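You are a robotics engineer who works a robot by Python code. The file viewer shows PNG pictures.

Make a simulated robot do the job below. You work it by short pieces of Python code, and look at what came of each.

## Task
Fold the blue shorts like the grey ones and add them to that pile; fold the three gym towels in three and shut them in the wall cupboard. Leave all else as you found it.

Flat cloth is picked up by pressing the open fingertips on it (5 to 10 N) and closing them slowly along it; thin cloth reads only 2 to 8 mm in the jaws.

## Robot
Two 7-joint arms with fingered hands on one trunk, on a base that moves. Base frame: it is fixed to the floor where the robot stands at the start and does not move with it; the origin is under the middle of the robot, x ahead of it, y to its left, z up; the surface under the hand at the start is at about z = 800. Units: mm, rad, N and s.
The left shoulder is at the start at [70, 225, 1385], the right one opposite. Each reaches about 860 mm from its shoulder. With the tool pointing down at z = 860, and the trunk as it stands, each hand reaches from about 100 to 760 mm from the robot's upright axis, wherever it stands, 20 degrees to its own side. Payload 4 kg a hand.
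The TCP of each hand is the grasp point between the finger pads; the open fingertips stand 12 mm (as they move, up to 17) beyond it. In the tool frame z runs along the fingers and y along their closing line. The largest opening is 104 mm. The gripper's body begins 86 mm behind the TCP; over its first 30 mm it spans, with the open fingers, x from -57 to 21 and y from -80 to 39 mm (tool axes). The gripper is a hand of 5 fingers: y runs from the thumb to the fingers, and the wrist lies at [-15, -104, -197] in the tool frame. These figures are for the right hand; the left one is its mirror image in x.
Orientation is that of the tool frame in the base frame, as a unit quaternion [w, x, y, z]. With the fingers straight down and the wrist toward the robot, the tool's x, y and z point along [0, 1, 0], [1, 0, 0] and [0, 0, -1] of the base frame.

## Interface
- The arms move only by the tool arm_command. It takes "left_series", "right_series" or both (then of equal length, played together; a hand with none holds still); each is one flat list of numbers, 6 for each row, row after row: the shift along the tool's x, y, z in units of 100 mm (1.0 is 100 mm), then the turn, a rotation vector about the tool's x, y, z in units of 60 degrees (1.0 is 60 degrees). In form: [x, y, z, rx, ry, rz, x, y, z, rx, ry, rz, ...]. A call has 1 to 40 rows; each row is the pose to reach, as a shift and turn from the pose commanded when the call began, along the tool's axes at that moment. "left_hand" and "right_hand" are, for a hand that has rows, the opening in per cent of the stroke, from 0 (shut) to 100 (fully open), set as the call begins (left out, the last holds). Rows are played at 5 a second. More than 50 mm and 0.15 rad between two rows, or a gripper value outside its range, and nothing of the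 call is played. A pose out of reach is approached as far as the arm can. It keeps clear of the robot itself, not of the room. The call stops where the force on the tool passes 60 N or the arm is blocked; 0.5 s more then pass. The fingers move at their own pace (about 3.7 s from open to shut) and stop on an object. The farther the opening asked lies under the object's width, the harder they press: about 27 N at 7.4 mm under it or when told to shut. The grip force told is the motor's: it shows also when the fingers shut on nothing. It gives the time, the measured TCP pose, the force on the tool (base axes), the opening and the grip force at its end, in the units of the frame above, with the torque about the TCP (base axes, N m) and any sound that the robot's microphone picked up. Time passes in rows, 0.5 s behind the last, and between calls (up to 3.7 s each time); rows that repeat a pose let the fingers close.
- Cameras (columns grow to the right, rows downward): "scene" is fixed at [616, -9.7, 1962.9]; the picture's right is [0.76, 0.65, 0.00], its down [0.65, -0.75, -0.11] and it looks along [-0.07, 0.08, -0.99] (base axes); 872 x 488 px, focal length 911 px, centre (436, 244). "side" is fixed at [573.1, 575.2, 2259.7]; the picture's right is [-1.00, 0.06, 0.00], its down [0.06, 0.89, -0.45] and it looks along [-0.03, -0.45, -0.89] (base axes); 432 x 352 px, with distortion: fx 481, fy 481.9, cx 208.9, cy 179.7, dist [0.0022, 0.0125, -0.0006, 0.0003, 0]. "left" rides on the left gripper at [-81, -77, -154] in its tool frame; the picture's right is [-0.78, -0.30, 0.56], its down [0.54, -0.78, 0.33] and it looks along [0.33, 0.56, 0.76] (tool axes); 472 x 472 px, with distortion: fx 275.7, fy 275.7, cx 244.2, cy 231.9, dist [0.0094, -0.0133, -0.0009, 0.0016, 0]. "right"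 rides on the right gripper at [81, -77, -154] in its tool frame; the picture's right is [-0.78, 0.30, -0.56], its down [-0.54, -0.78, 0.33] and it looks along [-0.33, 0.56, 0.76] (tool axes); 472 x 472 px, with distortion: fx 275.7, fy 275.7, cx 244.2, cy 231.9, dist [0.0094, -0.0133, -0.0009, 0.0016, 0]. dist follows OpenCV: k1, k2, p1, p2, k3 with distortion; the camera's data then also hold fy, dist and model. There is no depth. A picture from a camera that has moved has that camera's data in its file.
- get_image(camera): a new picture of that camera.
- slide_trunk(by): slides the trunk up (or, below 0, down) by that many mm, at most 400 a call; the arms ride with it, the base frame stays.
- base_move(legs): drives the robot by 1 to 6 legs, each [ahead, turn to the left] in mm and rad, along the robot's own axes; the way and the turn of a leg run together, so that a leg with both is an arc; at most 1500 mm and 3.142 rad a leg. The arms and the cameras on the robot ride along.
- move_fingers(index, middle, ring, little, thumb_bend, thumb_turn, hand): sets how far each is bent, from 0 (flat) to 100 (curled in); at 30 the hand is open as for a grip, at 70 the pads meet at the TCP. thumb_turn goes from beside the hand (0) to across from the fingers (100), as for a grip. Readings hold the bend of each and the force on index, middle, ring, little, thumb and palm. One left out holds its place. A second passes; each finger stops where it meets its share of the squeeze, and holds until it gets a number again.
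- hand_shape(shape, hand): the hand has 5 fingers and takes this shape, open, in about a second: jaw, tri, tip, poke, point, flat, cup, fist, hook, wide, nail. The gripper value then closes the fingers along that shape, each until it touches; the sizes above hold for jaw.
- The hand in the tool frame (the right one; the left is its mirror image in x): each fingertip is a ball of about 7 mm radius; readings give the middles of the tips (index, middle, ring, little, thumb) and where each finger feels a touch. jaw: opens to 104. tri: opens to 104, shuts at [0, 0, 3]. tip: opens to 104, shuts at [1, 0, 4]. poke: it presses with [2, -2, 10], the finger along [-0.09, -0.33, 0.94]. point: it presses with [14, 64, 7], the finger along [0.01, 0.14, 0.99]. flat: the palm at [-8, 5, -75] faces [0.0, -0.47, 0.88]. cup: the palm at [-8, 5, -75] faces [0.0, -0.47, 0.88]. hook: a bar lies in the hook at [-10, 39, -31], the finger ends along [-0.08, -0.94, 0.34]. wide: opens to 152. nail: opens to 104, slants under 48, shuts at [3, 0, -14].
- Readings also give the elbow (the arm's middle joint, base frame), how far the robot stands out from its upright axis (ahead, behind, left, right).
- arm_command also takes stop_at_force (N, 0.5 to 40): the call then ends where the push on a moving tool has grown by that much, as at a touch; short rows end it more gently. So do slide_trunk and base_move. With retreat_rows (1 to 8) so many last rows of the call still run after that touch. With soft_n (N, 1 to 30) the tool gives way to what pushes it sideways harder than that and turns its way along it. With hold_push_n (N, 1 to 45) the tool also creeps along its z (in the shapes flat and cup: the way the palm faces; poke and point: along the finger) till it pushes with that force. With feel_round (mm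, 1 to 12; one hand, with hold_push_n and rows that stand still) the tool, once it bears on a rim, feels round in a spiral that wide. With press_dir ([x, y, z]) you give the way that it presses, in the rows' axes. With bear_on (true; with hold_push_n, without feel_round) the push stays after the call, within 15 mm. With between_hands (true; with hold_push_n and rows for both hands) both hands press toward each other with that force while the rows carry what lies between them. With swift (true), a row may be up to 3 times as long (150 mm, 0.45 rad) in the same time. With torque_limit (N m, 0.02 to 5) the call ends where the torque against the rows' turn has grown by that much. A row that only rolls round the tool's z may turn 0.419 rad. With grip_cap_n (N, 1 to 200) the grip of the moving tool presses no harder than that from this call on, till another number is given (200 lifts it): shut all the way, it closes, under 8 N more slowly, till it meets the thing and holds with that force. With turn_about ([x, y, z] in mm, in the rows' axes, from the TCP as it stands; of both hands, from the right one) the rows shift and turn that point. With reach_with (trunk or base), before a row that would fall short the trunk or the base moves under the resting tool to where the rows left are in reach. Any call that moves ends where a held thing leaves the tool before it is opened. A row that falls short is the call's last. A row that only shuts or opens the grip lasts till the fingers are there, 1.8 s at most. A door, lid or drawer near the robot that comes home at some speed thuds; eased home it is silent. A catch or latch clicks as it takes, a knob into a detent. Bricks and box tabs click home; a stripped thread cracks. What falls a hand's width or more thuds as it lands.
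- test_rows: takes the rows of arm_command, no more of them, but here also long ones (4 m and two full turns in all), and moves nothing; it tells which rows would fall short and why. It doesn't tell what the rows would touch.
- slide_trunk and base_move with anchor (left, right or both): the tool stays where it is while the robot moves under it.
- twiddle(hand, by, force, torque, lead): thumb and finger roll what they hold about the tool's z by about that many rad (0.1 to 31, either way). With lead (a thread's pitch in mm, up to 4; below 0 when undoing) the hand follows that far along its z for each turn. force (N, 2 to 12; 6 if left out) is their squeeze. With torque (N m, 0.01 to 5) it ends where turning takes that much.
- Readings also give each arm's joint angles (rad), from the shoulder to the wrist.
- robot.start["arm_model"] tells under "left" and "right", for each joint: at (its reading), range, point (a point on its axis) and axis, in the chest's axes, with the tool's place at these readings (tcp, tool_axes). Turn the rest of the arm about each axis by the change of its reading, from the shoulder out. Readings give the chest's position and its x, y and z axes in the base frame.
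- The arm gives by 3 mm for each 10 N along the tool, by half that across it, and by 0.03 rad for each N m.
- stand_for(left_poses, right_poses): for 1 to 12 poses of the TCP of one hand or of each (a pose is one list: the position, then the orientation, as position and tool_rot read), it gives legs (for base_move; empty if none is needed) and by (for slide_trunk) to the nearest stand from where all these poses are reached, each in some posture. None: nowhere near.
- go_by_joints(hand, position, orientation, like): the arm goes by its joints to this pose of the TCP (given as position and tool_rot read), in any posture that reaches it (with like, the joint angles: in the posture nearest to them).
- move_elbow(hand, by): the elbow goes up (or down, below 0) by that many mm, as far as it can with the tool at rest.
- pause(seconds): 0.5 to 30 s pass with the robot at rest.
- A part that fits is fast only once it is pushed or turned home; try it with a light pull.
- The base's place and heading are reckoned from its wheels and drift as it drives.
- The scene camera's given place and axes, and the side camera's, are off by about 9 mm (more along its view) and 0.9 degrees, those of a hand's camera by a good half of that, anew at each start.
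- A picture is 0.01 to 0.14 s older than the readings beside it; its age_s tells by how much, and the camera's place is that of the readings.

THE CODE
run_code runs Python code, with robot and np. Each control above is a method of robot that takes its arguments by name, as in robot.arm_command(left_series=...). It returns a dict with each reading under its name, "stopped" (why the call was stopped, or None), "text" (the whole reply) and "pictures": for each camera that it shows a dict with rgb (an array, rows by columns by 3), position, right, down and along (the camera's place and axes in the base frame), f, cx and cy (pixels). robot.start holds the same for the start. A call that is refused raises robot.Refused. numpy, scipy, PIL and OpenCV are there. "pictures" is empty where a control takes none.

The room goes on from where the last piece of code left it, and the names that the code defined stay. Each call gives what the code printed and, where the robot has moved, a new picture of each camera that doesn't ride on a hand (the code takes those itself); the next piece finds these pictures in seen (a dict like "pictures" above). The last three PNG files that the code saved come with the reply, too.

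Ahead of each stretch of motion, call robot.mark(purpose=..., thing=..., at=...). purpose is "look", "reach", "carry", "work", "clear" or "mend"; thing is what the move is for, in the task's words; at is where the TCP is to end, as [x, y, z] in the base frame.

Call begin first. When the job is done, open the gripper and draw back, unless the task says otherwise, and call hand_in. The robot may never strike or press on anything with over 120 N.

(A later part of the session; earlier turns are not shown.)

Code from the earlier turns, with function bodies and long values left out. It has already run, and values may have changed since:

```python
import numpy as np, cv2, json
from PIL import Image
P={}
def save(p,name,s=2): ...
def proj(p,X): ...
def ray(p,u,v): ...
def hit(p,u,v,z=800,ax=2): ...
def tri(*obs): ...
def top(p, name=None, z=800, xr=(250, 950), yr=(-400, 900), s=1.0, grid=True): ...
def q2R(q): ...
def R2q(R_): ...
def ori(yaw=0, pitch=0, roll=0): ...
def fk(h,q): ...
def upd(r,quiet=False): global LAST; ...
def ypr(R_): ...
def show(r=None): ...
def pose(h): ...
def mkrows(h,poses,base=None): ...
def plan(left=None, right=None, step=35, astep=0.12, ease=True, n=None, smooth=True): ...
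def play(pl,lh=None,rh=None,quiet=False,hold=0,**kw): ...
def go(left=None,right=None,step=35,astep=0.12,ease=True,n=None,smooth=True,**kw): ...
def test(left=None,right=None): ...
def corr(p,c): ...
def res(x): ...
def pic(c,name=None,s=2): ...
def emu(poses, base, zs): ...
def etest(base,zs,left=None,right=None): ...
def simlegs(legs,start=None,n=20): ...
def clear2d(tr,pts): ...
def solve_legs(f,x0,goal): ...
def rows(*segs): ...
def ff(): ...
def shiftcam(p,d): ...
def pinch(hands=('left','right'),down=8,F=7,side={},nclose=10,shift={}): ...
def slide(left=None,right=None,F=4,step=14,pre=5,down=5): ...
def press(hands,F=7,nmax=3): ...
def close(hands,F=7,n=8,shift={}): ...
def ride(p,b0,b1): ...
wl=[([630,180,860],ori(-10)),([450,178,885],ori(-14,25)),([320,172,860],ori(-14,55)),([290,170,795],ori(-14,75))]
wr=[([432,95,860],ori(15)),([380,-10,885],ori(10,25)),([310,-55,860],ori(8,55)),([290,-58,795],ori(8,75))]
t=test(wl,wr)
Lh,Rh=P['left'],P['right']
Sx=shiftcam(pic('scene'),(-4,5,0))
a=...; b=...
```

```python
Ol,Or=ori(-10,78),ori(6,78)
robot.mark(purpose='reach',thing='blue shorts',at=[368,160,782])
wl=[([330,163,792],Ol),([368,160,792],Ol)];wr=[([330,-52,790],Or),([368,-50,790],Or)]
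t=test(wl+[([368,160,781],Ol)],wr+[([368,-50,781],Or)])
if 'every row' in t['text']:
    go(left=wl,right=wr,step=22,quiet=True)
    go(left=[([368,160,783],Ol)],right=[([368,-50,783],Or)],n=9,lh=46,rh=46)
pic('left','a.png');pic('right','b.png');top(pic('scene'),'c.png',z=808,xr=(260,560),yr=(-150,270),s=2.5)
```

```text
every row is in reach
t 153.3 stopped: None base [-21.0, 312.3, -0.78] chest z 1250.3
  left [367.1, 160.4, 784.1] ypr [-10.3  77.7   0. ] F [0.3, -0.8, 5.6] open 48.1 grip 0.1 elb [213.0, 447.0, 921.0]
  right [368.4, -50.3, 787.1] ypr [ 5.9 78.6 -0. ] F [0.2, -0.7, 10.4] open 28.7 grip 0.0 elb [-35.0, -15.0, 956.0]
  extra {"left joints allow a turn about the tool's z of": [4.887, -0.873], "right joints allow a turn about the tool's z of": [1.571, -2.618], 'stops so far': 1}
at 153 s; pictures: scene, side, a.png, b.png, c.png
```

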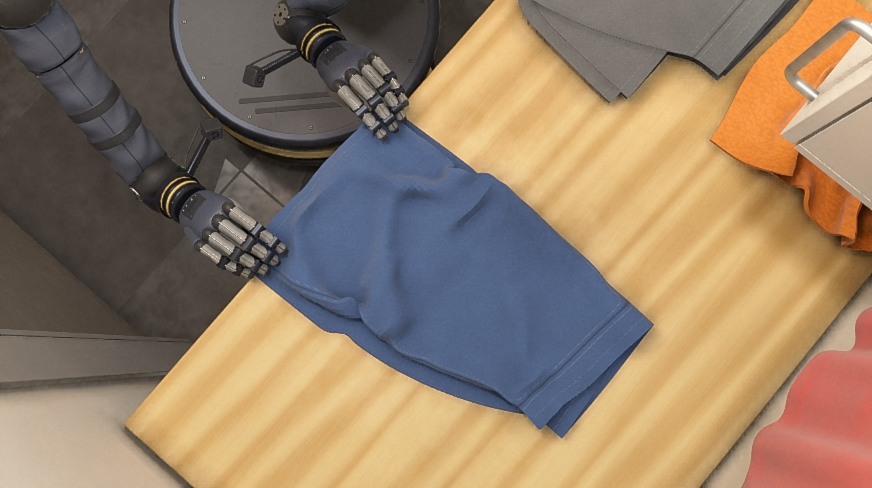

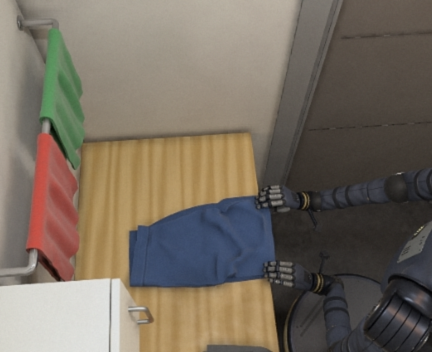

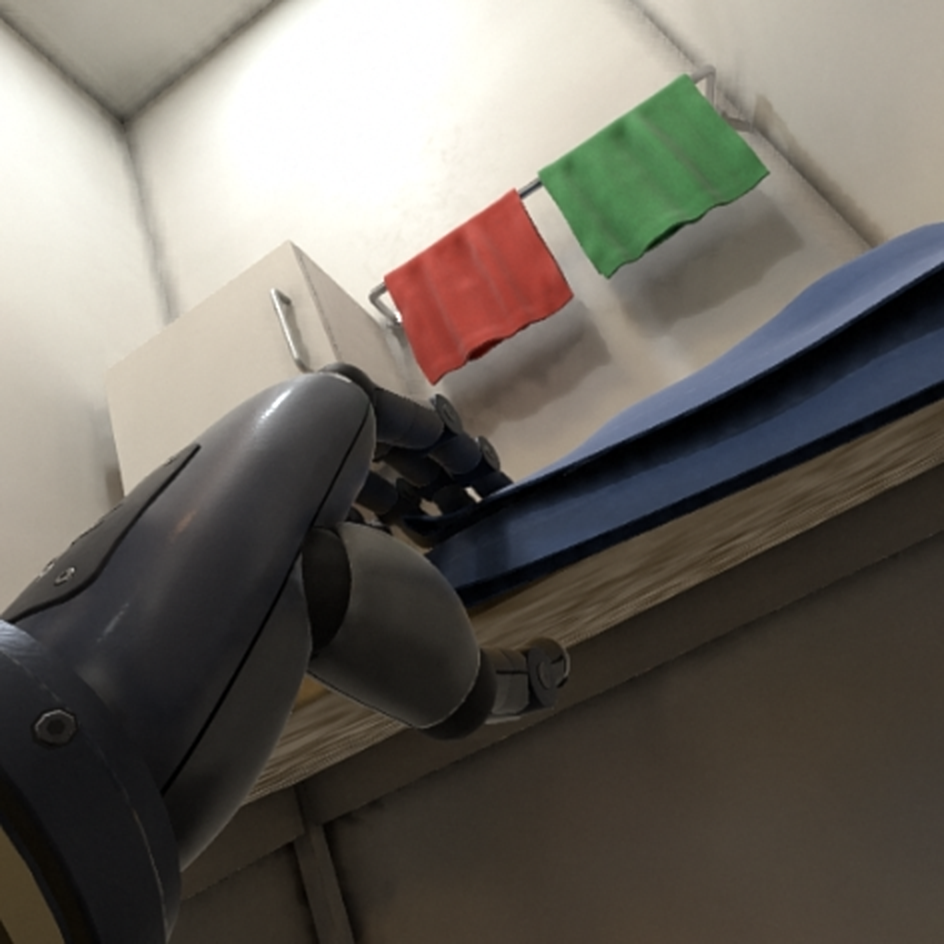

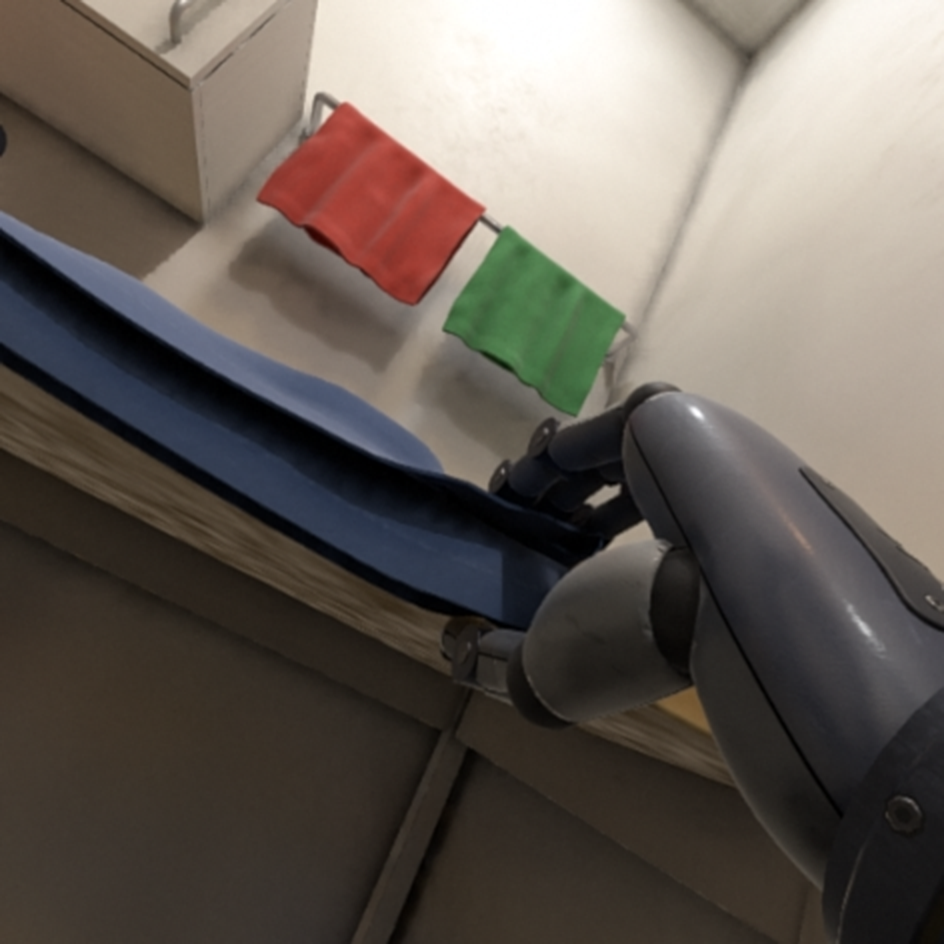

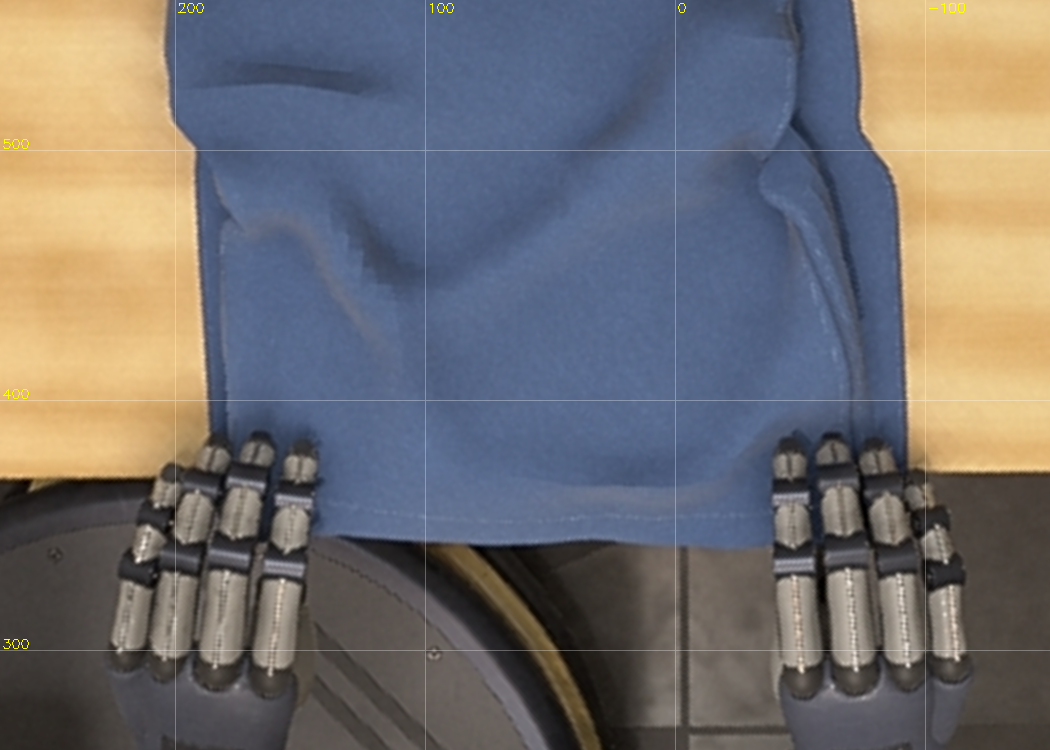

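```python
ff()
go(left=[([358,160,785],Ol)],right=[([357,-50,789],Or)],n=3,quiet=True)
go(left=[([355,160,795],Ol),([353,160,808],Ol)],right=[([354,-50,799],Or),([353,-50,808],Or)],n=7,ease=False,lh=0,rh=0,hold=3);ff()
robot.mark(purpose='carry',thing='blue shorts',at=[385,160,920])
go(left=[([353,160,840],Ol),([385,162,920],Ol)],right=[([353,-50,840],Or),([385,-52,920],Or)],step=22)
pic('left','a.png');pic('right','b.png');top(pic('scene'),'c.png',z=808,xr=(260,860),yr=(-150,270),s=1.6)
```

```text
left ff [0.0, 0.0, 0.0, 0.1, 0.1, 0.0] tips [[-5.8, 31.0, 4.5], [11.1, 32.9, 3.8], [28.5, 32.0, 0.6], [42.1, 33.5, -11.6], [0.0, -31.4, 2.9]]
   right ff [0.1, 0.0, 0.0, 0.1, 0.1, 0.1] tips [[5.8, 25.0, 4.0], [-11.2, 24.1, 4.5], [-27.5, 24.4, 0.6], [-43.3, 18.9, -12.1], [0.2, -20.5, 3.0]]
t 157.1 stopped: None base [-21.1, 312.3, -0.782] chest z 1250.3
  left [353.0, 159.6, 808.3] ypr [-10.3  78.3   0.2] F [1.5, -1.0, 4.6] open 0.0 grip 27.3 elb [212.0, 459.0, 923.0]
  right [352.2, -49.9, 805.5] ypr [ 5.9 77.3  0. ] F [3.1, -1.1, 2.2] open 11.2 grip 26.9 elb [-88.0, -30.0, 950.0]
  extra {'left_mean force': [1.36, -0.78, 4.51], 'right_mean force': [3.27, -1.06, 2.12], "left joints allow a turn about the tool's z of": [4.712, -1.047], "right joints allow a turn about the tool's z of": [1.571, -2.618], 'stops so far': 1}
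   left ff [0.0, 0.0, 0.1, 0.0, 0.1, 0.0] tips [[-7.5, 6.2, 5.0], [14.0, 4.8, 4.6], [27.9, 0.1, 0.3], [43.1, 0.6, -11.7], [-0.1, -9.6, 4.0]]
   right ff [0.0, 0.1, 0.0, 0.0, 0.0, 0.0] tips [[4.1, 16.1, 4.0], [-10.0, 13.7, 4.4], [-26.9, 8.7, -1.0], [-42.3, 10.2, -11.8], [0.6, 0.3, -1.8]]
t 159.1 stopped: None base [-21.1, 312.3, -0.782] chest z 1250.3
  left [385.7, 162.2, 919.3] ypr [-9.8 77.9  0.2] F [0.2, -0.2, 3.1] open 0.0 grip 27.1 elb [234.0, 509.0, 934.0]
  right [385.1, -52.2, 919.3] ypr [ 6.1 77.9 -0.2] F [2.9, -1.8, 1.2] open 11.0 grip 26.1 elb [-118.0, -58.0, 962.0]
  extra {"left joints allow a turn about the tool's z of": [4.189, -1.571], "right joints allow a turn about the tool's z of": [1.222, -2.618], 'stops so far': 1}
at 159 s; pictures: scene, side, a.png, b.png, c.png
```

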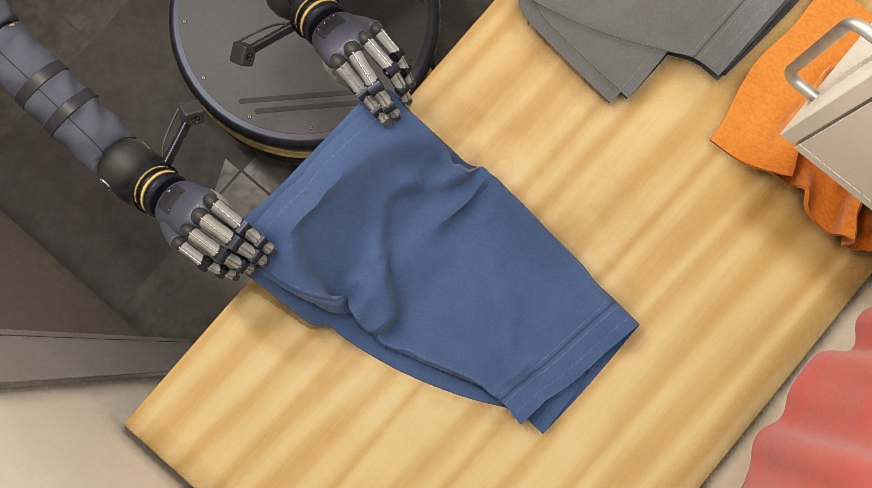

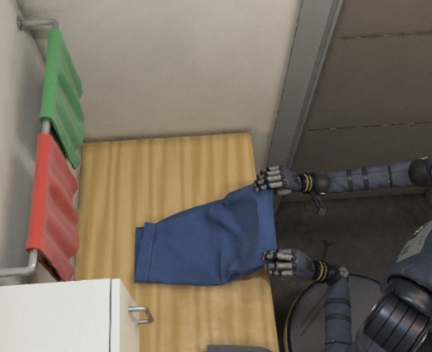

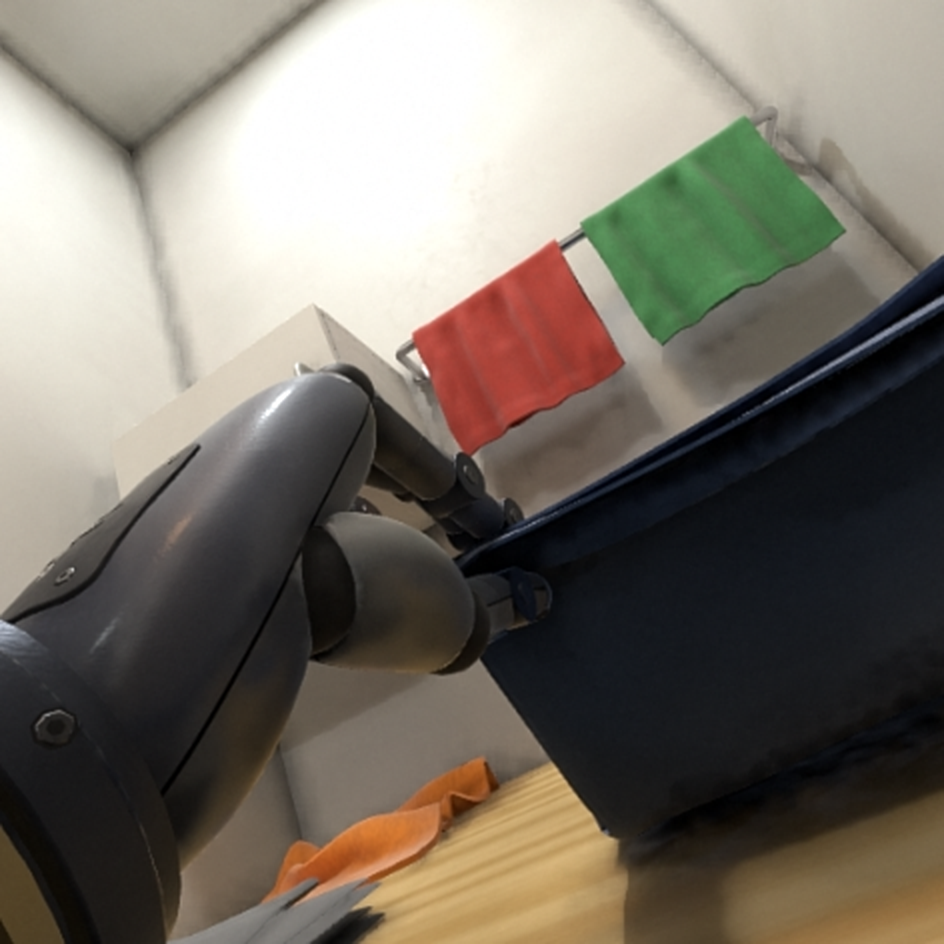

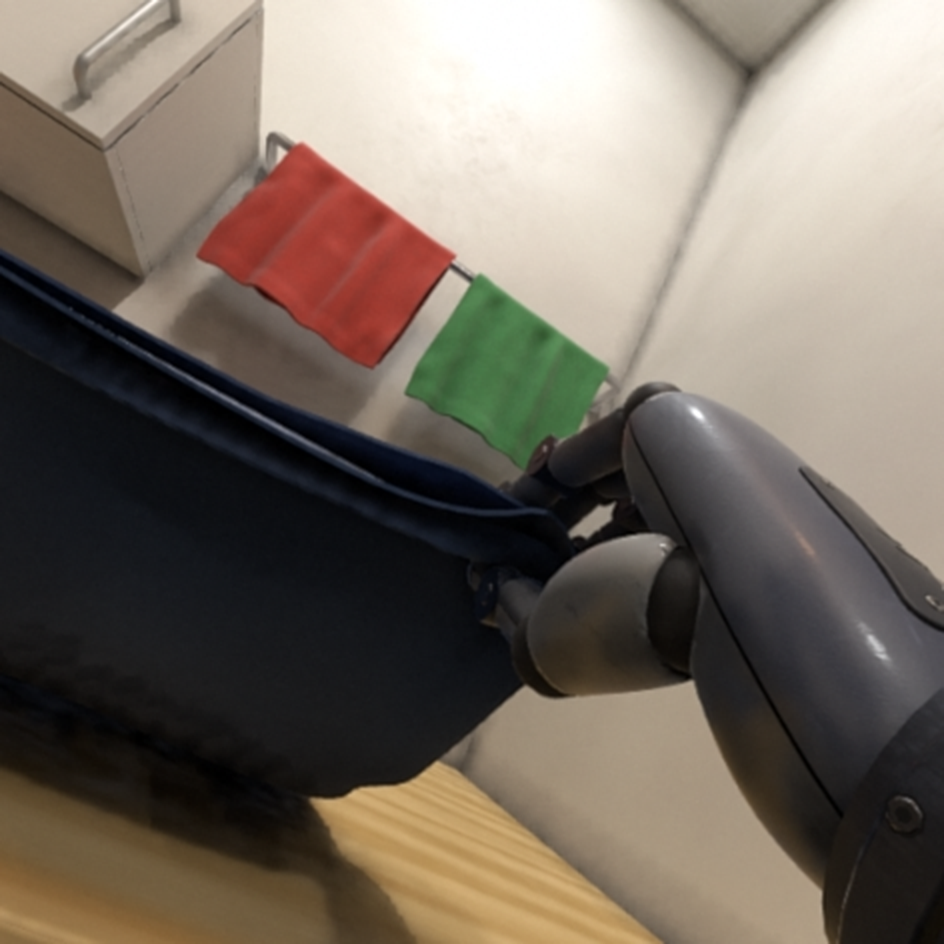

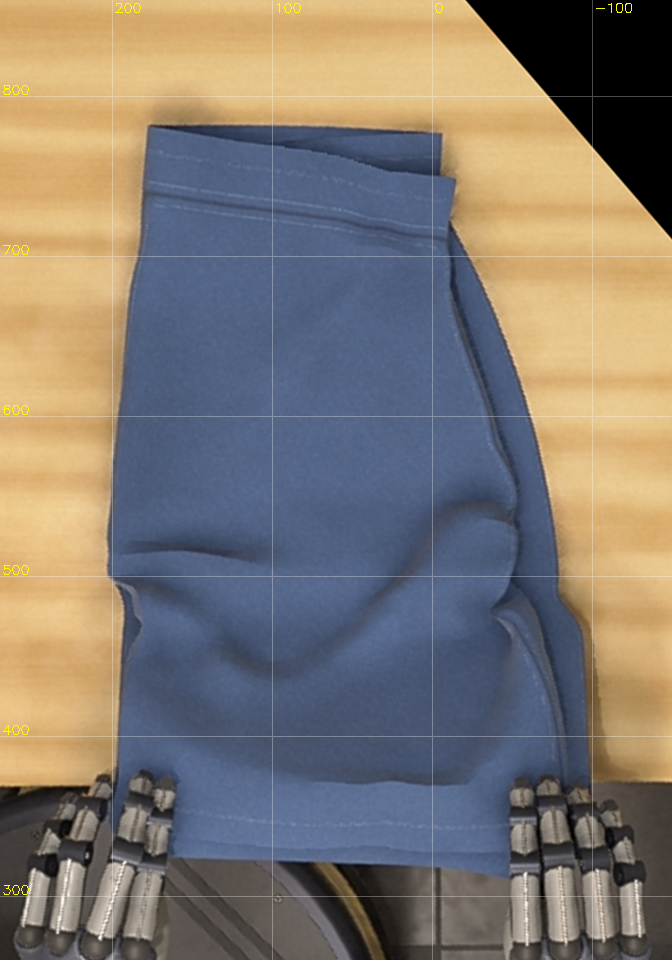

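```python
robot.mark(purpose='carry',thing='blue shorts',at=[450,160,1275])
wl=[([420,162,1000],ori(-10,70)),([455,162,1085],ori(-10,60))];wr=[([420,-52,1000],ori(6,70)),([455,-52,1085],ori(6,60))]
t=test(wl,wr)
if 'every row' in t['text']:
    go(left=wl,right=wr,step=25,quiet=True)
    upd(robot.slide_trunk(by=190))
    upd(robot.base_move(legs=[[-90,0.24]]))
pic('left','a.png');pic('right','b.png')
```

```text
every row is in reach
t 164.7 stopped: None base [-21.1, 312.3, -0.782] chest z 1440.5
  left [455.1, 161.8, 1273.8] ypr [-10.1  60.   -0. ] F [0.9, -1.0, 1.4] open 0.0 grip 27.1 elb [267.0, 482.0, 1125.0]
  right [454.1, -52.1, 1274.0] ypr [ 5.9 60.3  0. ] F [1.9, -0.4, 0.2] open 10.6 grip 27.5 elb [-67.0, -124.0, 1209.0]
  extra {'stops so far': 1}
t 166.6 stopped: None base [-94.4, 366.4, -0.537] chest z 1440.5
  left [405.1, 332.0, 1275.0] ypr [ 3.3 60.  -0.1] F [0.4, -1.6, -0.3] open 0.0 grip 26.8 elb [148.0, 599.0, 1125.0]
  right [454.4, 123.8, 1275.0] ypr [19.4 60.3  0. ] F [2.8, -0.5, 1.5] open 10.6 grip 27.6 elb [-35.0, -68.0, 1209.0]
  extra {'stops so far': 1}
at 167 s; pictures: scene, side, a.png, b.png
```

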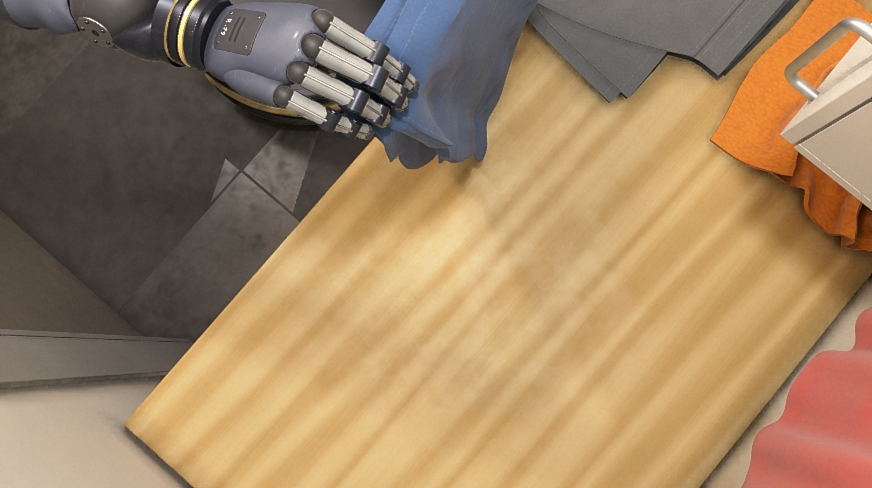

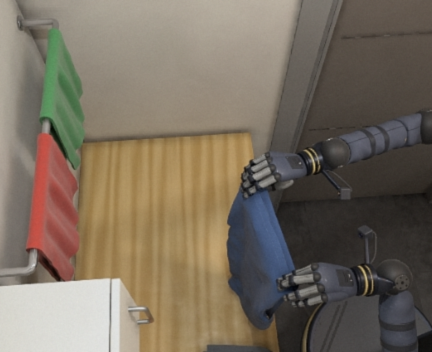

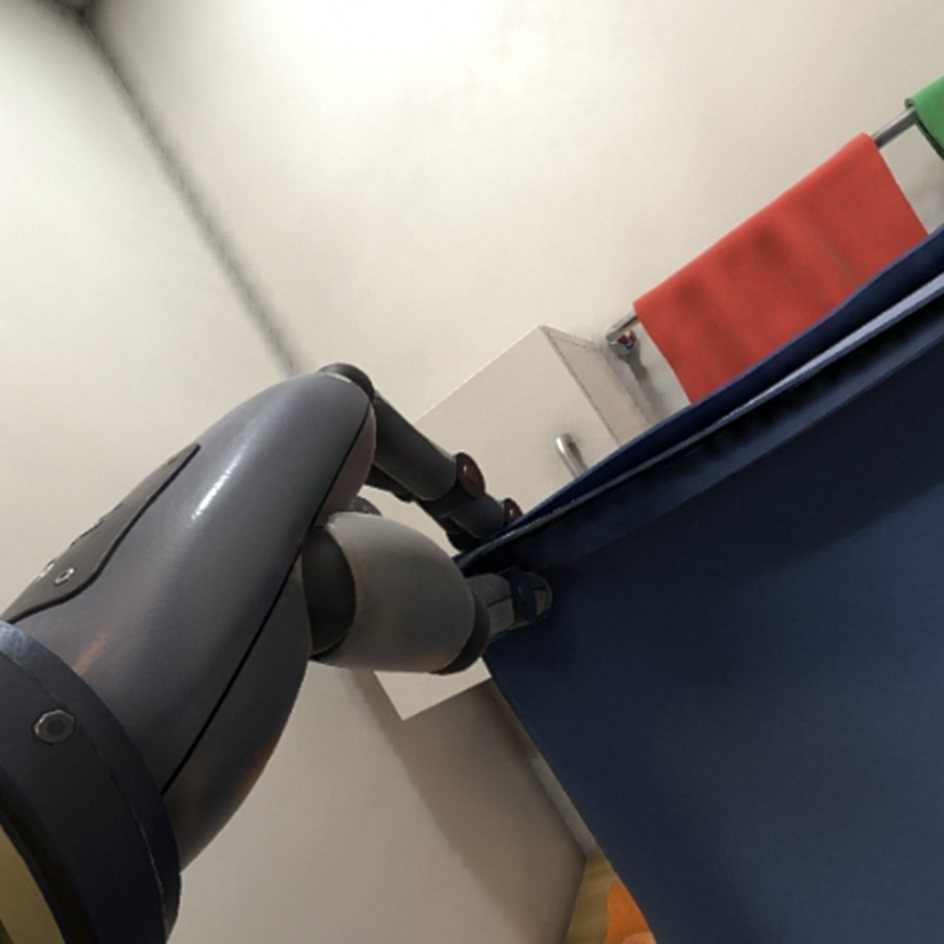

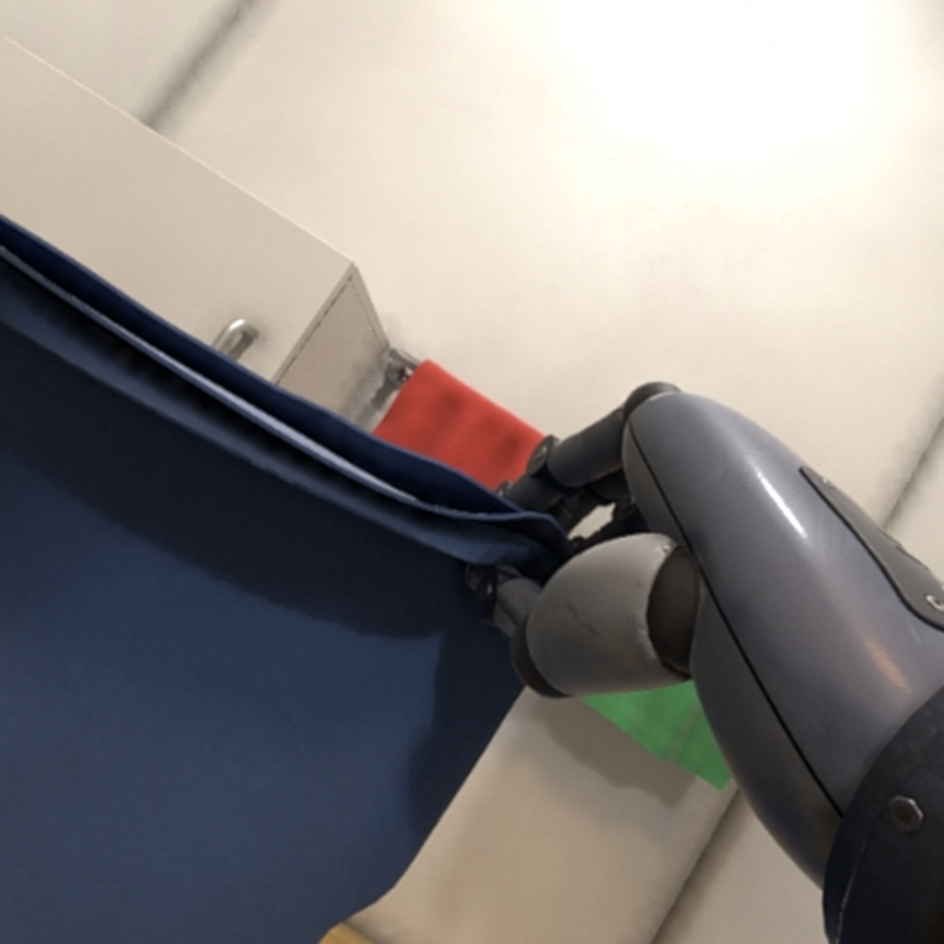

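```python
robot.mark(purpose='carry',thing='blue shorts',at=[318,268,1205])
wl=[([345,285,1278],ori(-8,55)),([318,268,1255],ori(-10,50)),([318,268,1205],ori(-10,50))];wr=[([355,71,1278],ori(8,55)),([318,54,1255],ori(6,50)),([318,54,1205],ori(6,50))]
wl2=[([400,268,1195],ori(-10,45)),([470,268,1145],ori(-10,40)),([530,268,1085],ori(-10,40)),([610,268,990],ori(-10,40)),([660,268,900],ori(-10,40))];wr2=[([p[0],54,p[2]],ori(6,ypr(R_)[1])) for p,R_ in wl2]
t=test(wl+wl2,wr+wr2)
t=test(wl,wr)
if 'every row' in t['text']: go(left=wl,right=wr,step=22)
pic('left','a.png');pic('right','b.png');save(pic('side')['rgb'][130:352,170:400],'c.png',4)
```

```text
right hand would fall short: row 7, 8 (row 7: the arm is stretched; short by 35.0 mm and 0.0 rad; the last pose is in reach with the trunk moved by -300.0 mm; with reach_with the robot looks for a place from which the rows are in reach)
every row is in reach
t 171.0 stopped: None base [-94.3, 366.3, -0.537] chest z 1440.4
  left [317.8, 268.4, 1204.3] ypr [-9.9 49.9 -0. ] F [1.5, 0.4, 1.8] open 0.0 grip 27.5 elb [165.0, 600.0, 1129.0]
  right [317.6, 54.5, 1204.9] ypr [ 6.1 50.1  0.1] F [1.1, -0.5, 0.9] open 10.3 grip 27.0 elb [-191.0, -50.0, 1173.0]
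  extra {"left joints allow a turn about the tool's z of": [0.524, -1.047], "right joints allow a turn about the tool's z of": [0.873, -5.061], 'stops so far': 1}
at 172 s; pictures: scene, side, a.png, b.png, c.png
```

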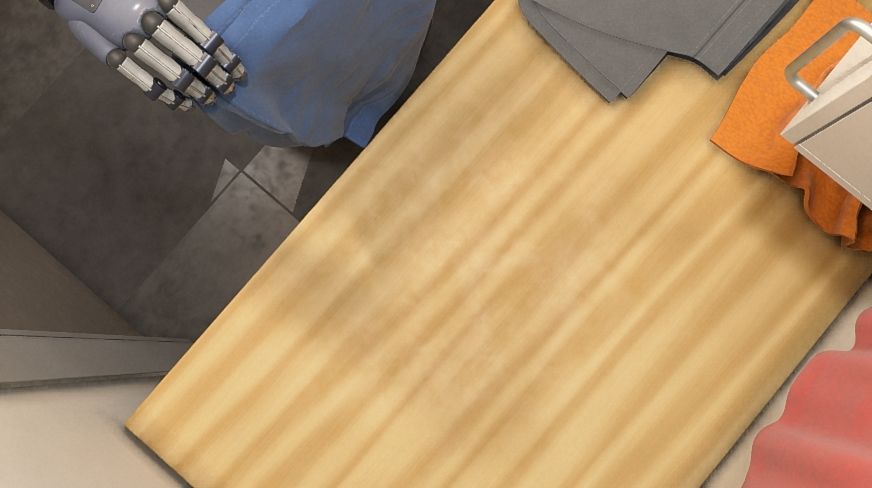

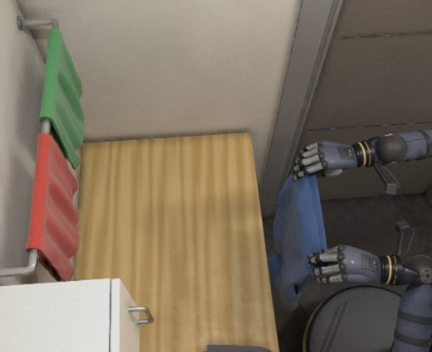

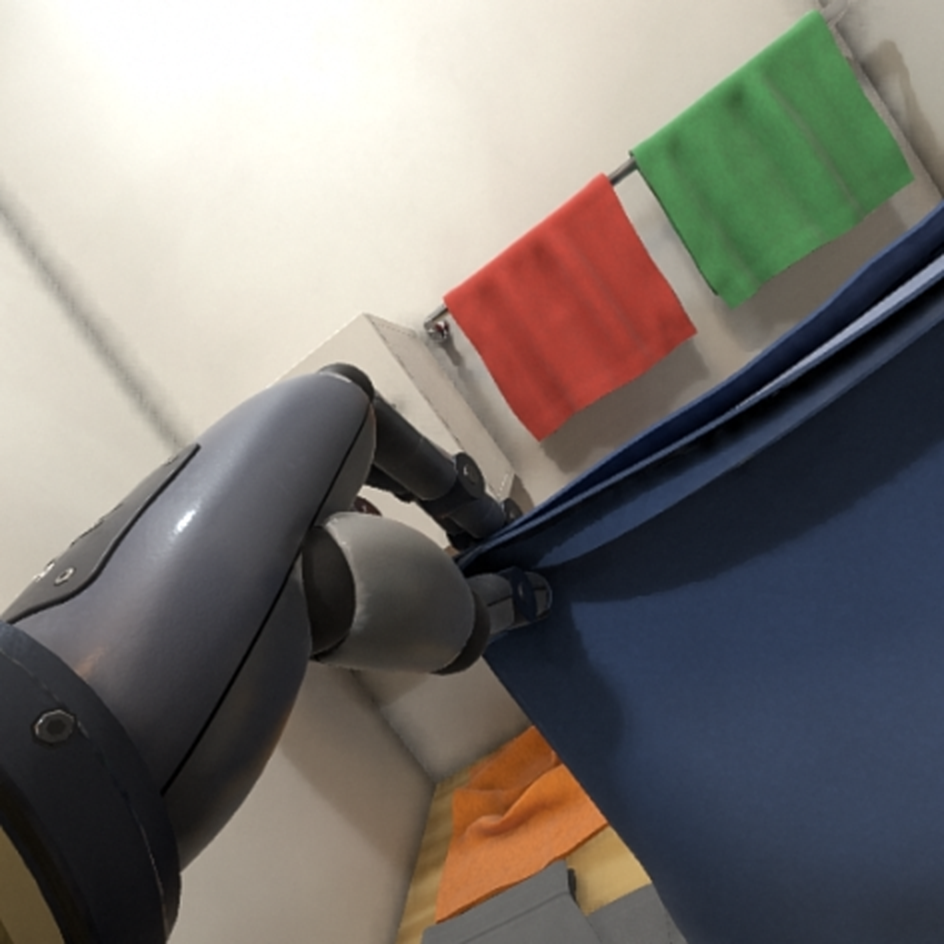

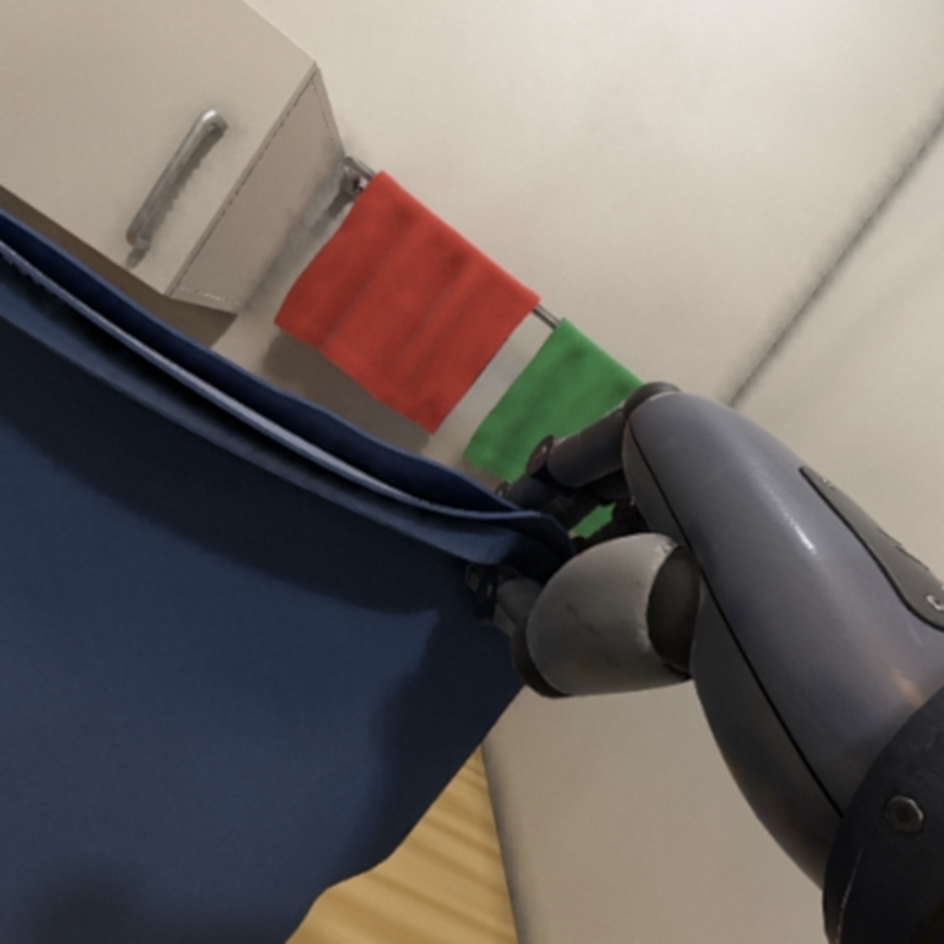

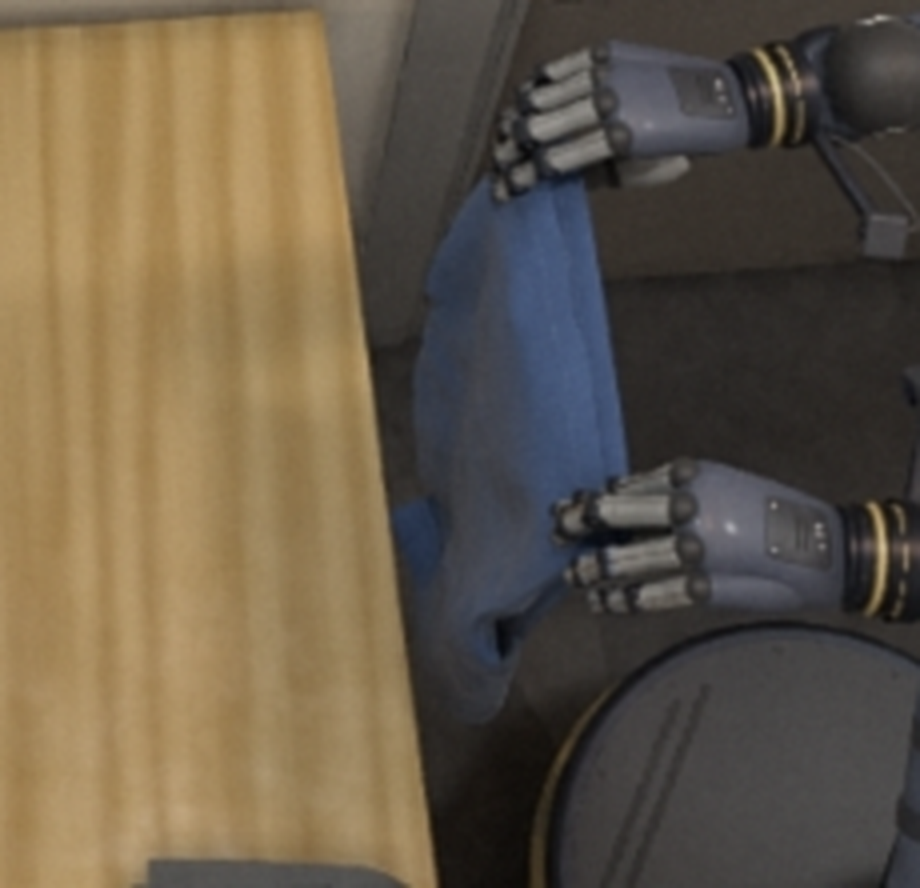

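```python
print(tri((pic('scene'),364,146),(P['side'],268,258)))
robot.mark(purpose='carry',thing='blue shorts',at=[530,268,1085])
go(left=wl2[:3],right=wr2[:3],step=22)
top(pic('scene'),'a.png',z=805,xr=(260,860),yr=(-100,400),s=1.6);save(pic('side')['rgb'][130:352,130:360],'c.png',4)
```

```text
(array([364. , 124.4, 796.5]), [1.4, 1.4])
t 177.1 stopped: None base [-94.3, 366.3, -0.537] chest z 1440.2
  left [530.7, 268.2, 1085.8] ypr [-9.9 40.  -0. ] F [-0.4, -0.6, 0.3] open 0.0 grip 26.8 elb [241.0, 616.0, 1164.0]
  right [530.5, 53.6, 1084.7] ypr [ 6.  40.  -0.2] F [0.1, 0.3, 0.5] open 10.1 grip 27.2 elb [19.0, -18.0, 1201.0]
  extra {"left joints allow a turn about the tool's z of": [5.411, -1.745], "right joints allow a turn about the tool's z of": [0.349, -1.571], 'stops so far': 1}
at 177 s; pictures: scene, side, a.png, c.png
```

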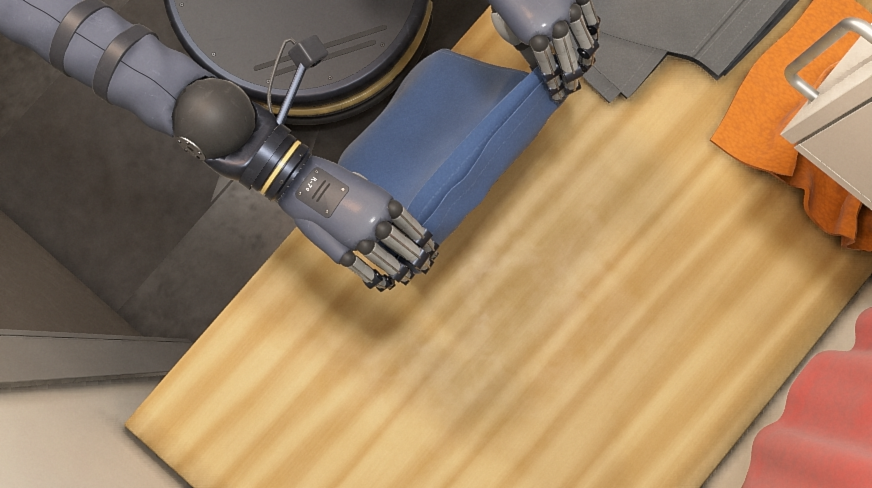

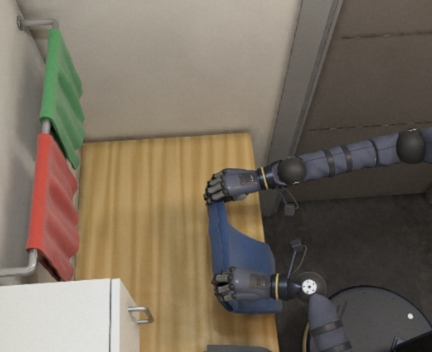

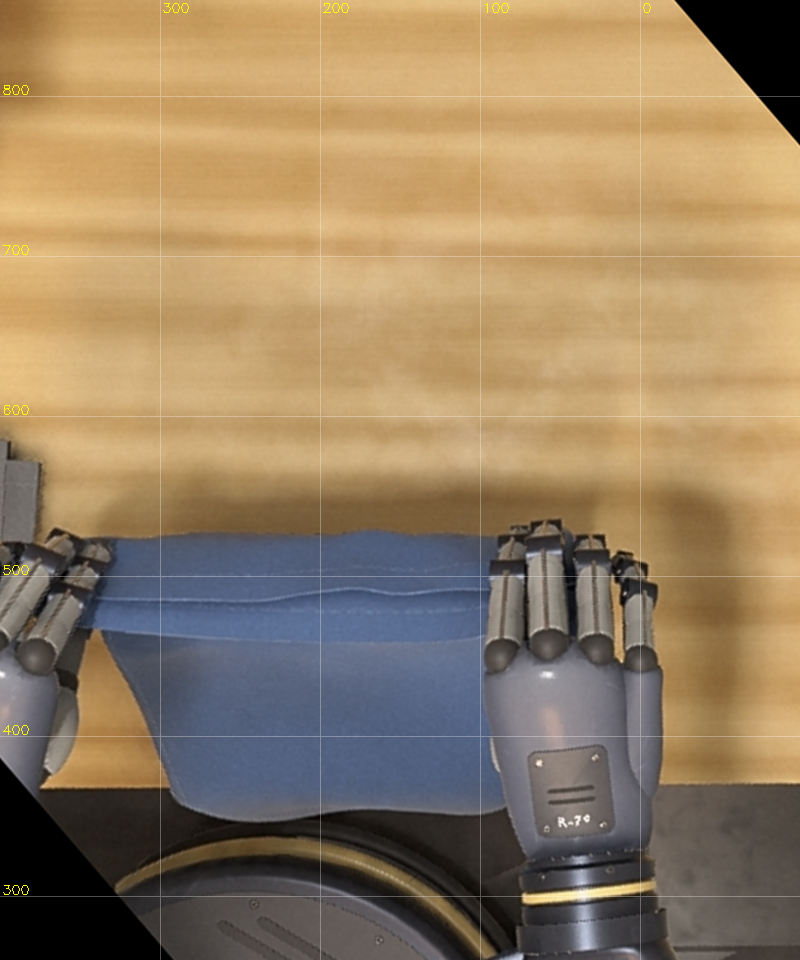

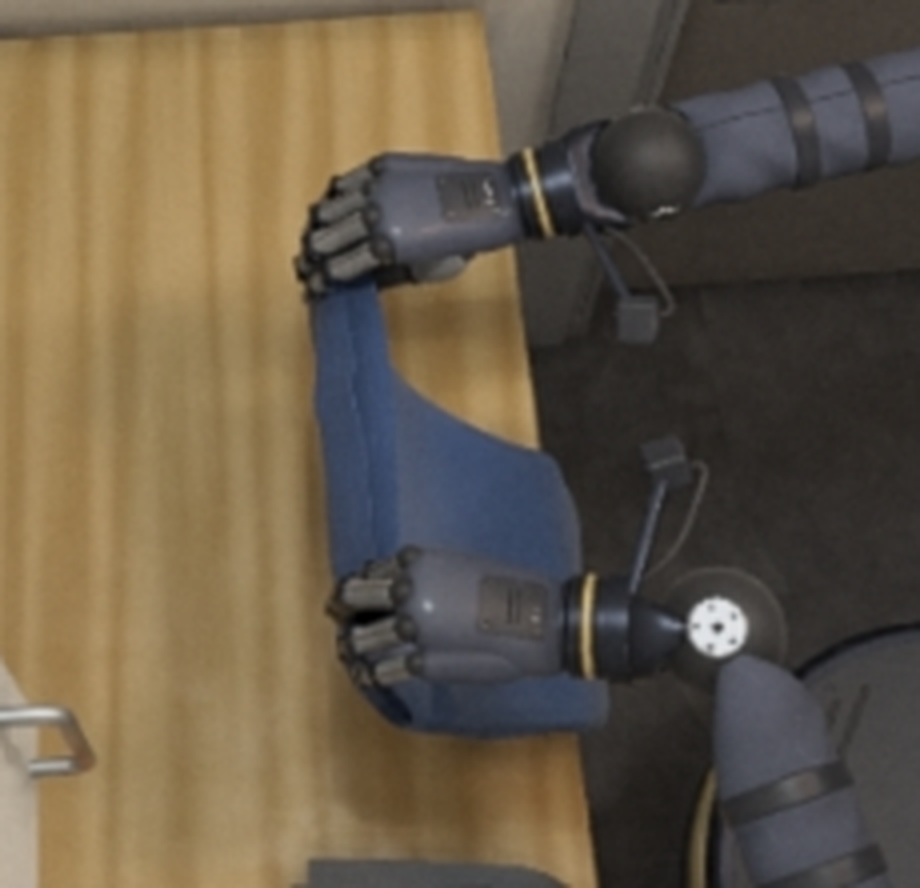

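```python
robot.mark(purpose='carry',thing='blue shorts',at=[610,272,895])
upd(robot.base_move(legs=[[80,0.07]]))
top(pic('scene'),'a.png',z=805,xr=(260,860),yr=(-100,400),s=1.6)
upd(robot.slide_trunk(by=-190))
top(pic('scene'),'b.png',z=805,xr=(260,860),yr=(-100,400),s=1.6);save(pic('side')['rgb'][130:352,130:360],'c.png',4)
```

```text
t 178.9 stopped: None base [-18.9, 327.5, -0.467] chest z 1440.1
  left [611.0, 269.1, 1082.7] ypr [-5.8 39.8  0.1] F [0.0, 0.8, -0.3] open 0.0 grip 27.1 elb [293.0, 598.0, 1164.0]
  right [625.9, 54.5, 1081.4] ypr [10.1 39.7 -0.1] F [0.4, 0.4, 1.2] open 10.1 grip 26.8 elb [116.0, -50.0, 1201.0]
  extra {'stops so far': 1}
t 182.5 stopped: None base [-18.9, 327.5, -0.467] chest z 1249.7
  left [606.1, 270.8, 897.1] ypr [-5.8 40.1  0. ] F [1.6, 0.0, 1.8] open 0.0 grip 26.2 elb [294.0, 598.0, 974.0]
  right [620.7, 56.2, 896.7] ypr [10.  40.1 -0.3] F [0.0, 0.4, 1.5] open 10.1 grip 27.0 elb [116.0, -51.0, 1011.0]
  extra {'stops so far': 1}
at 183 s; pictures: scene, side, a.png, b.png, c.png
```

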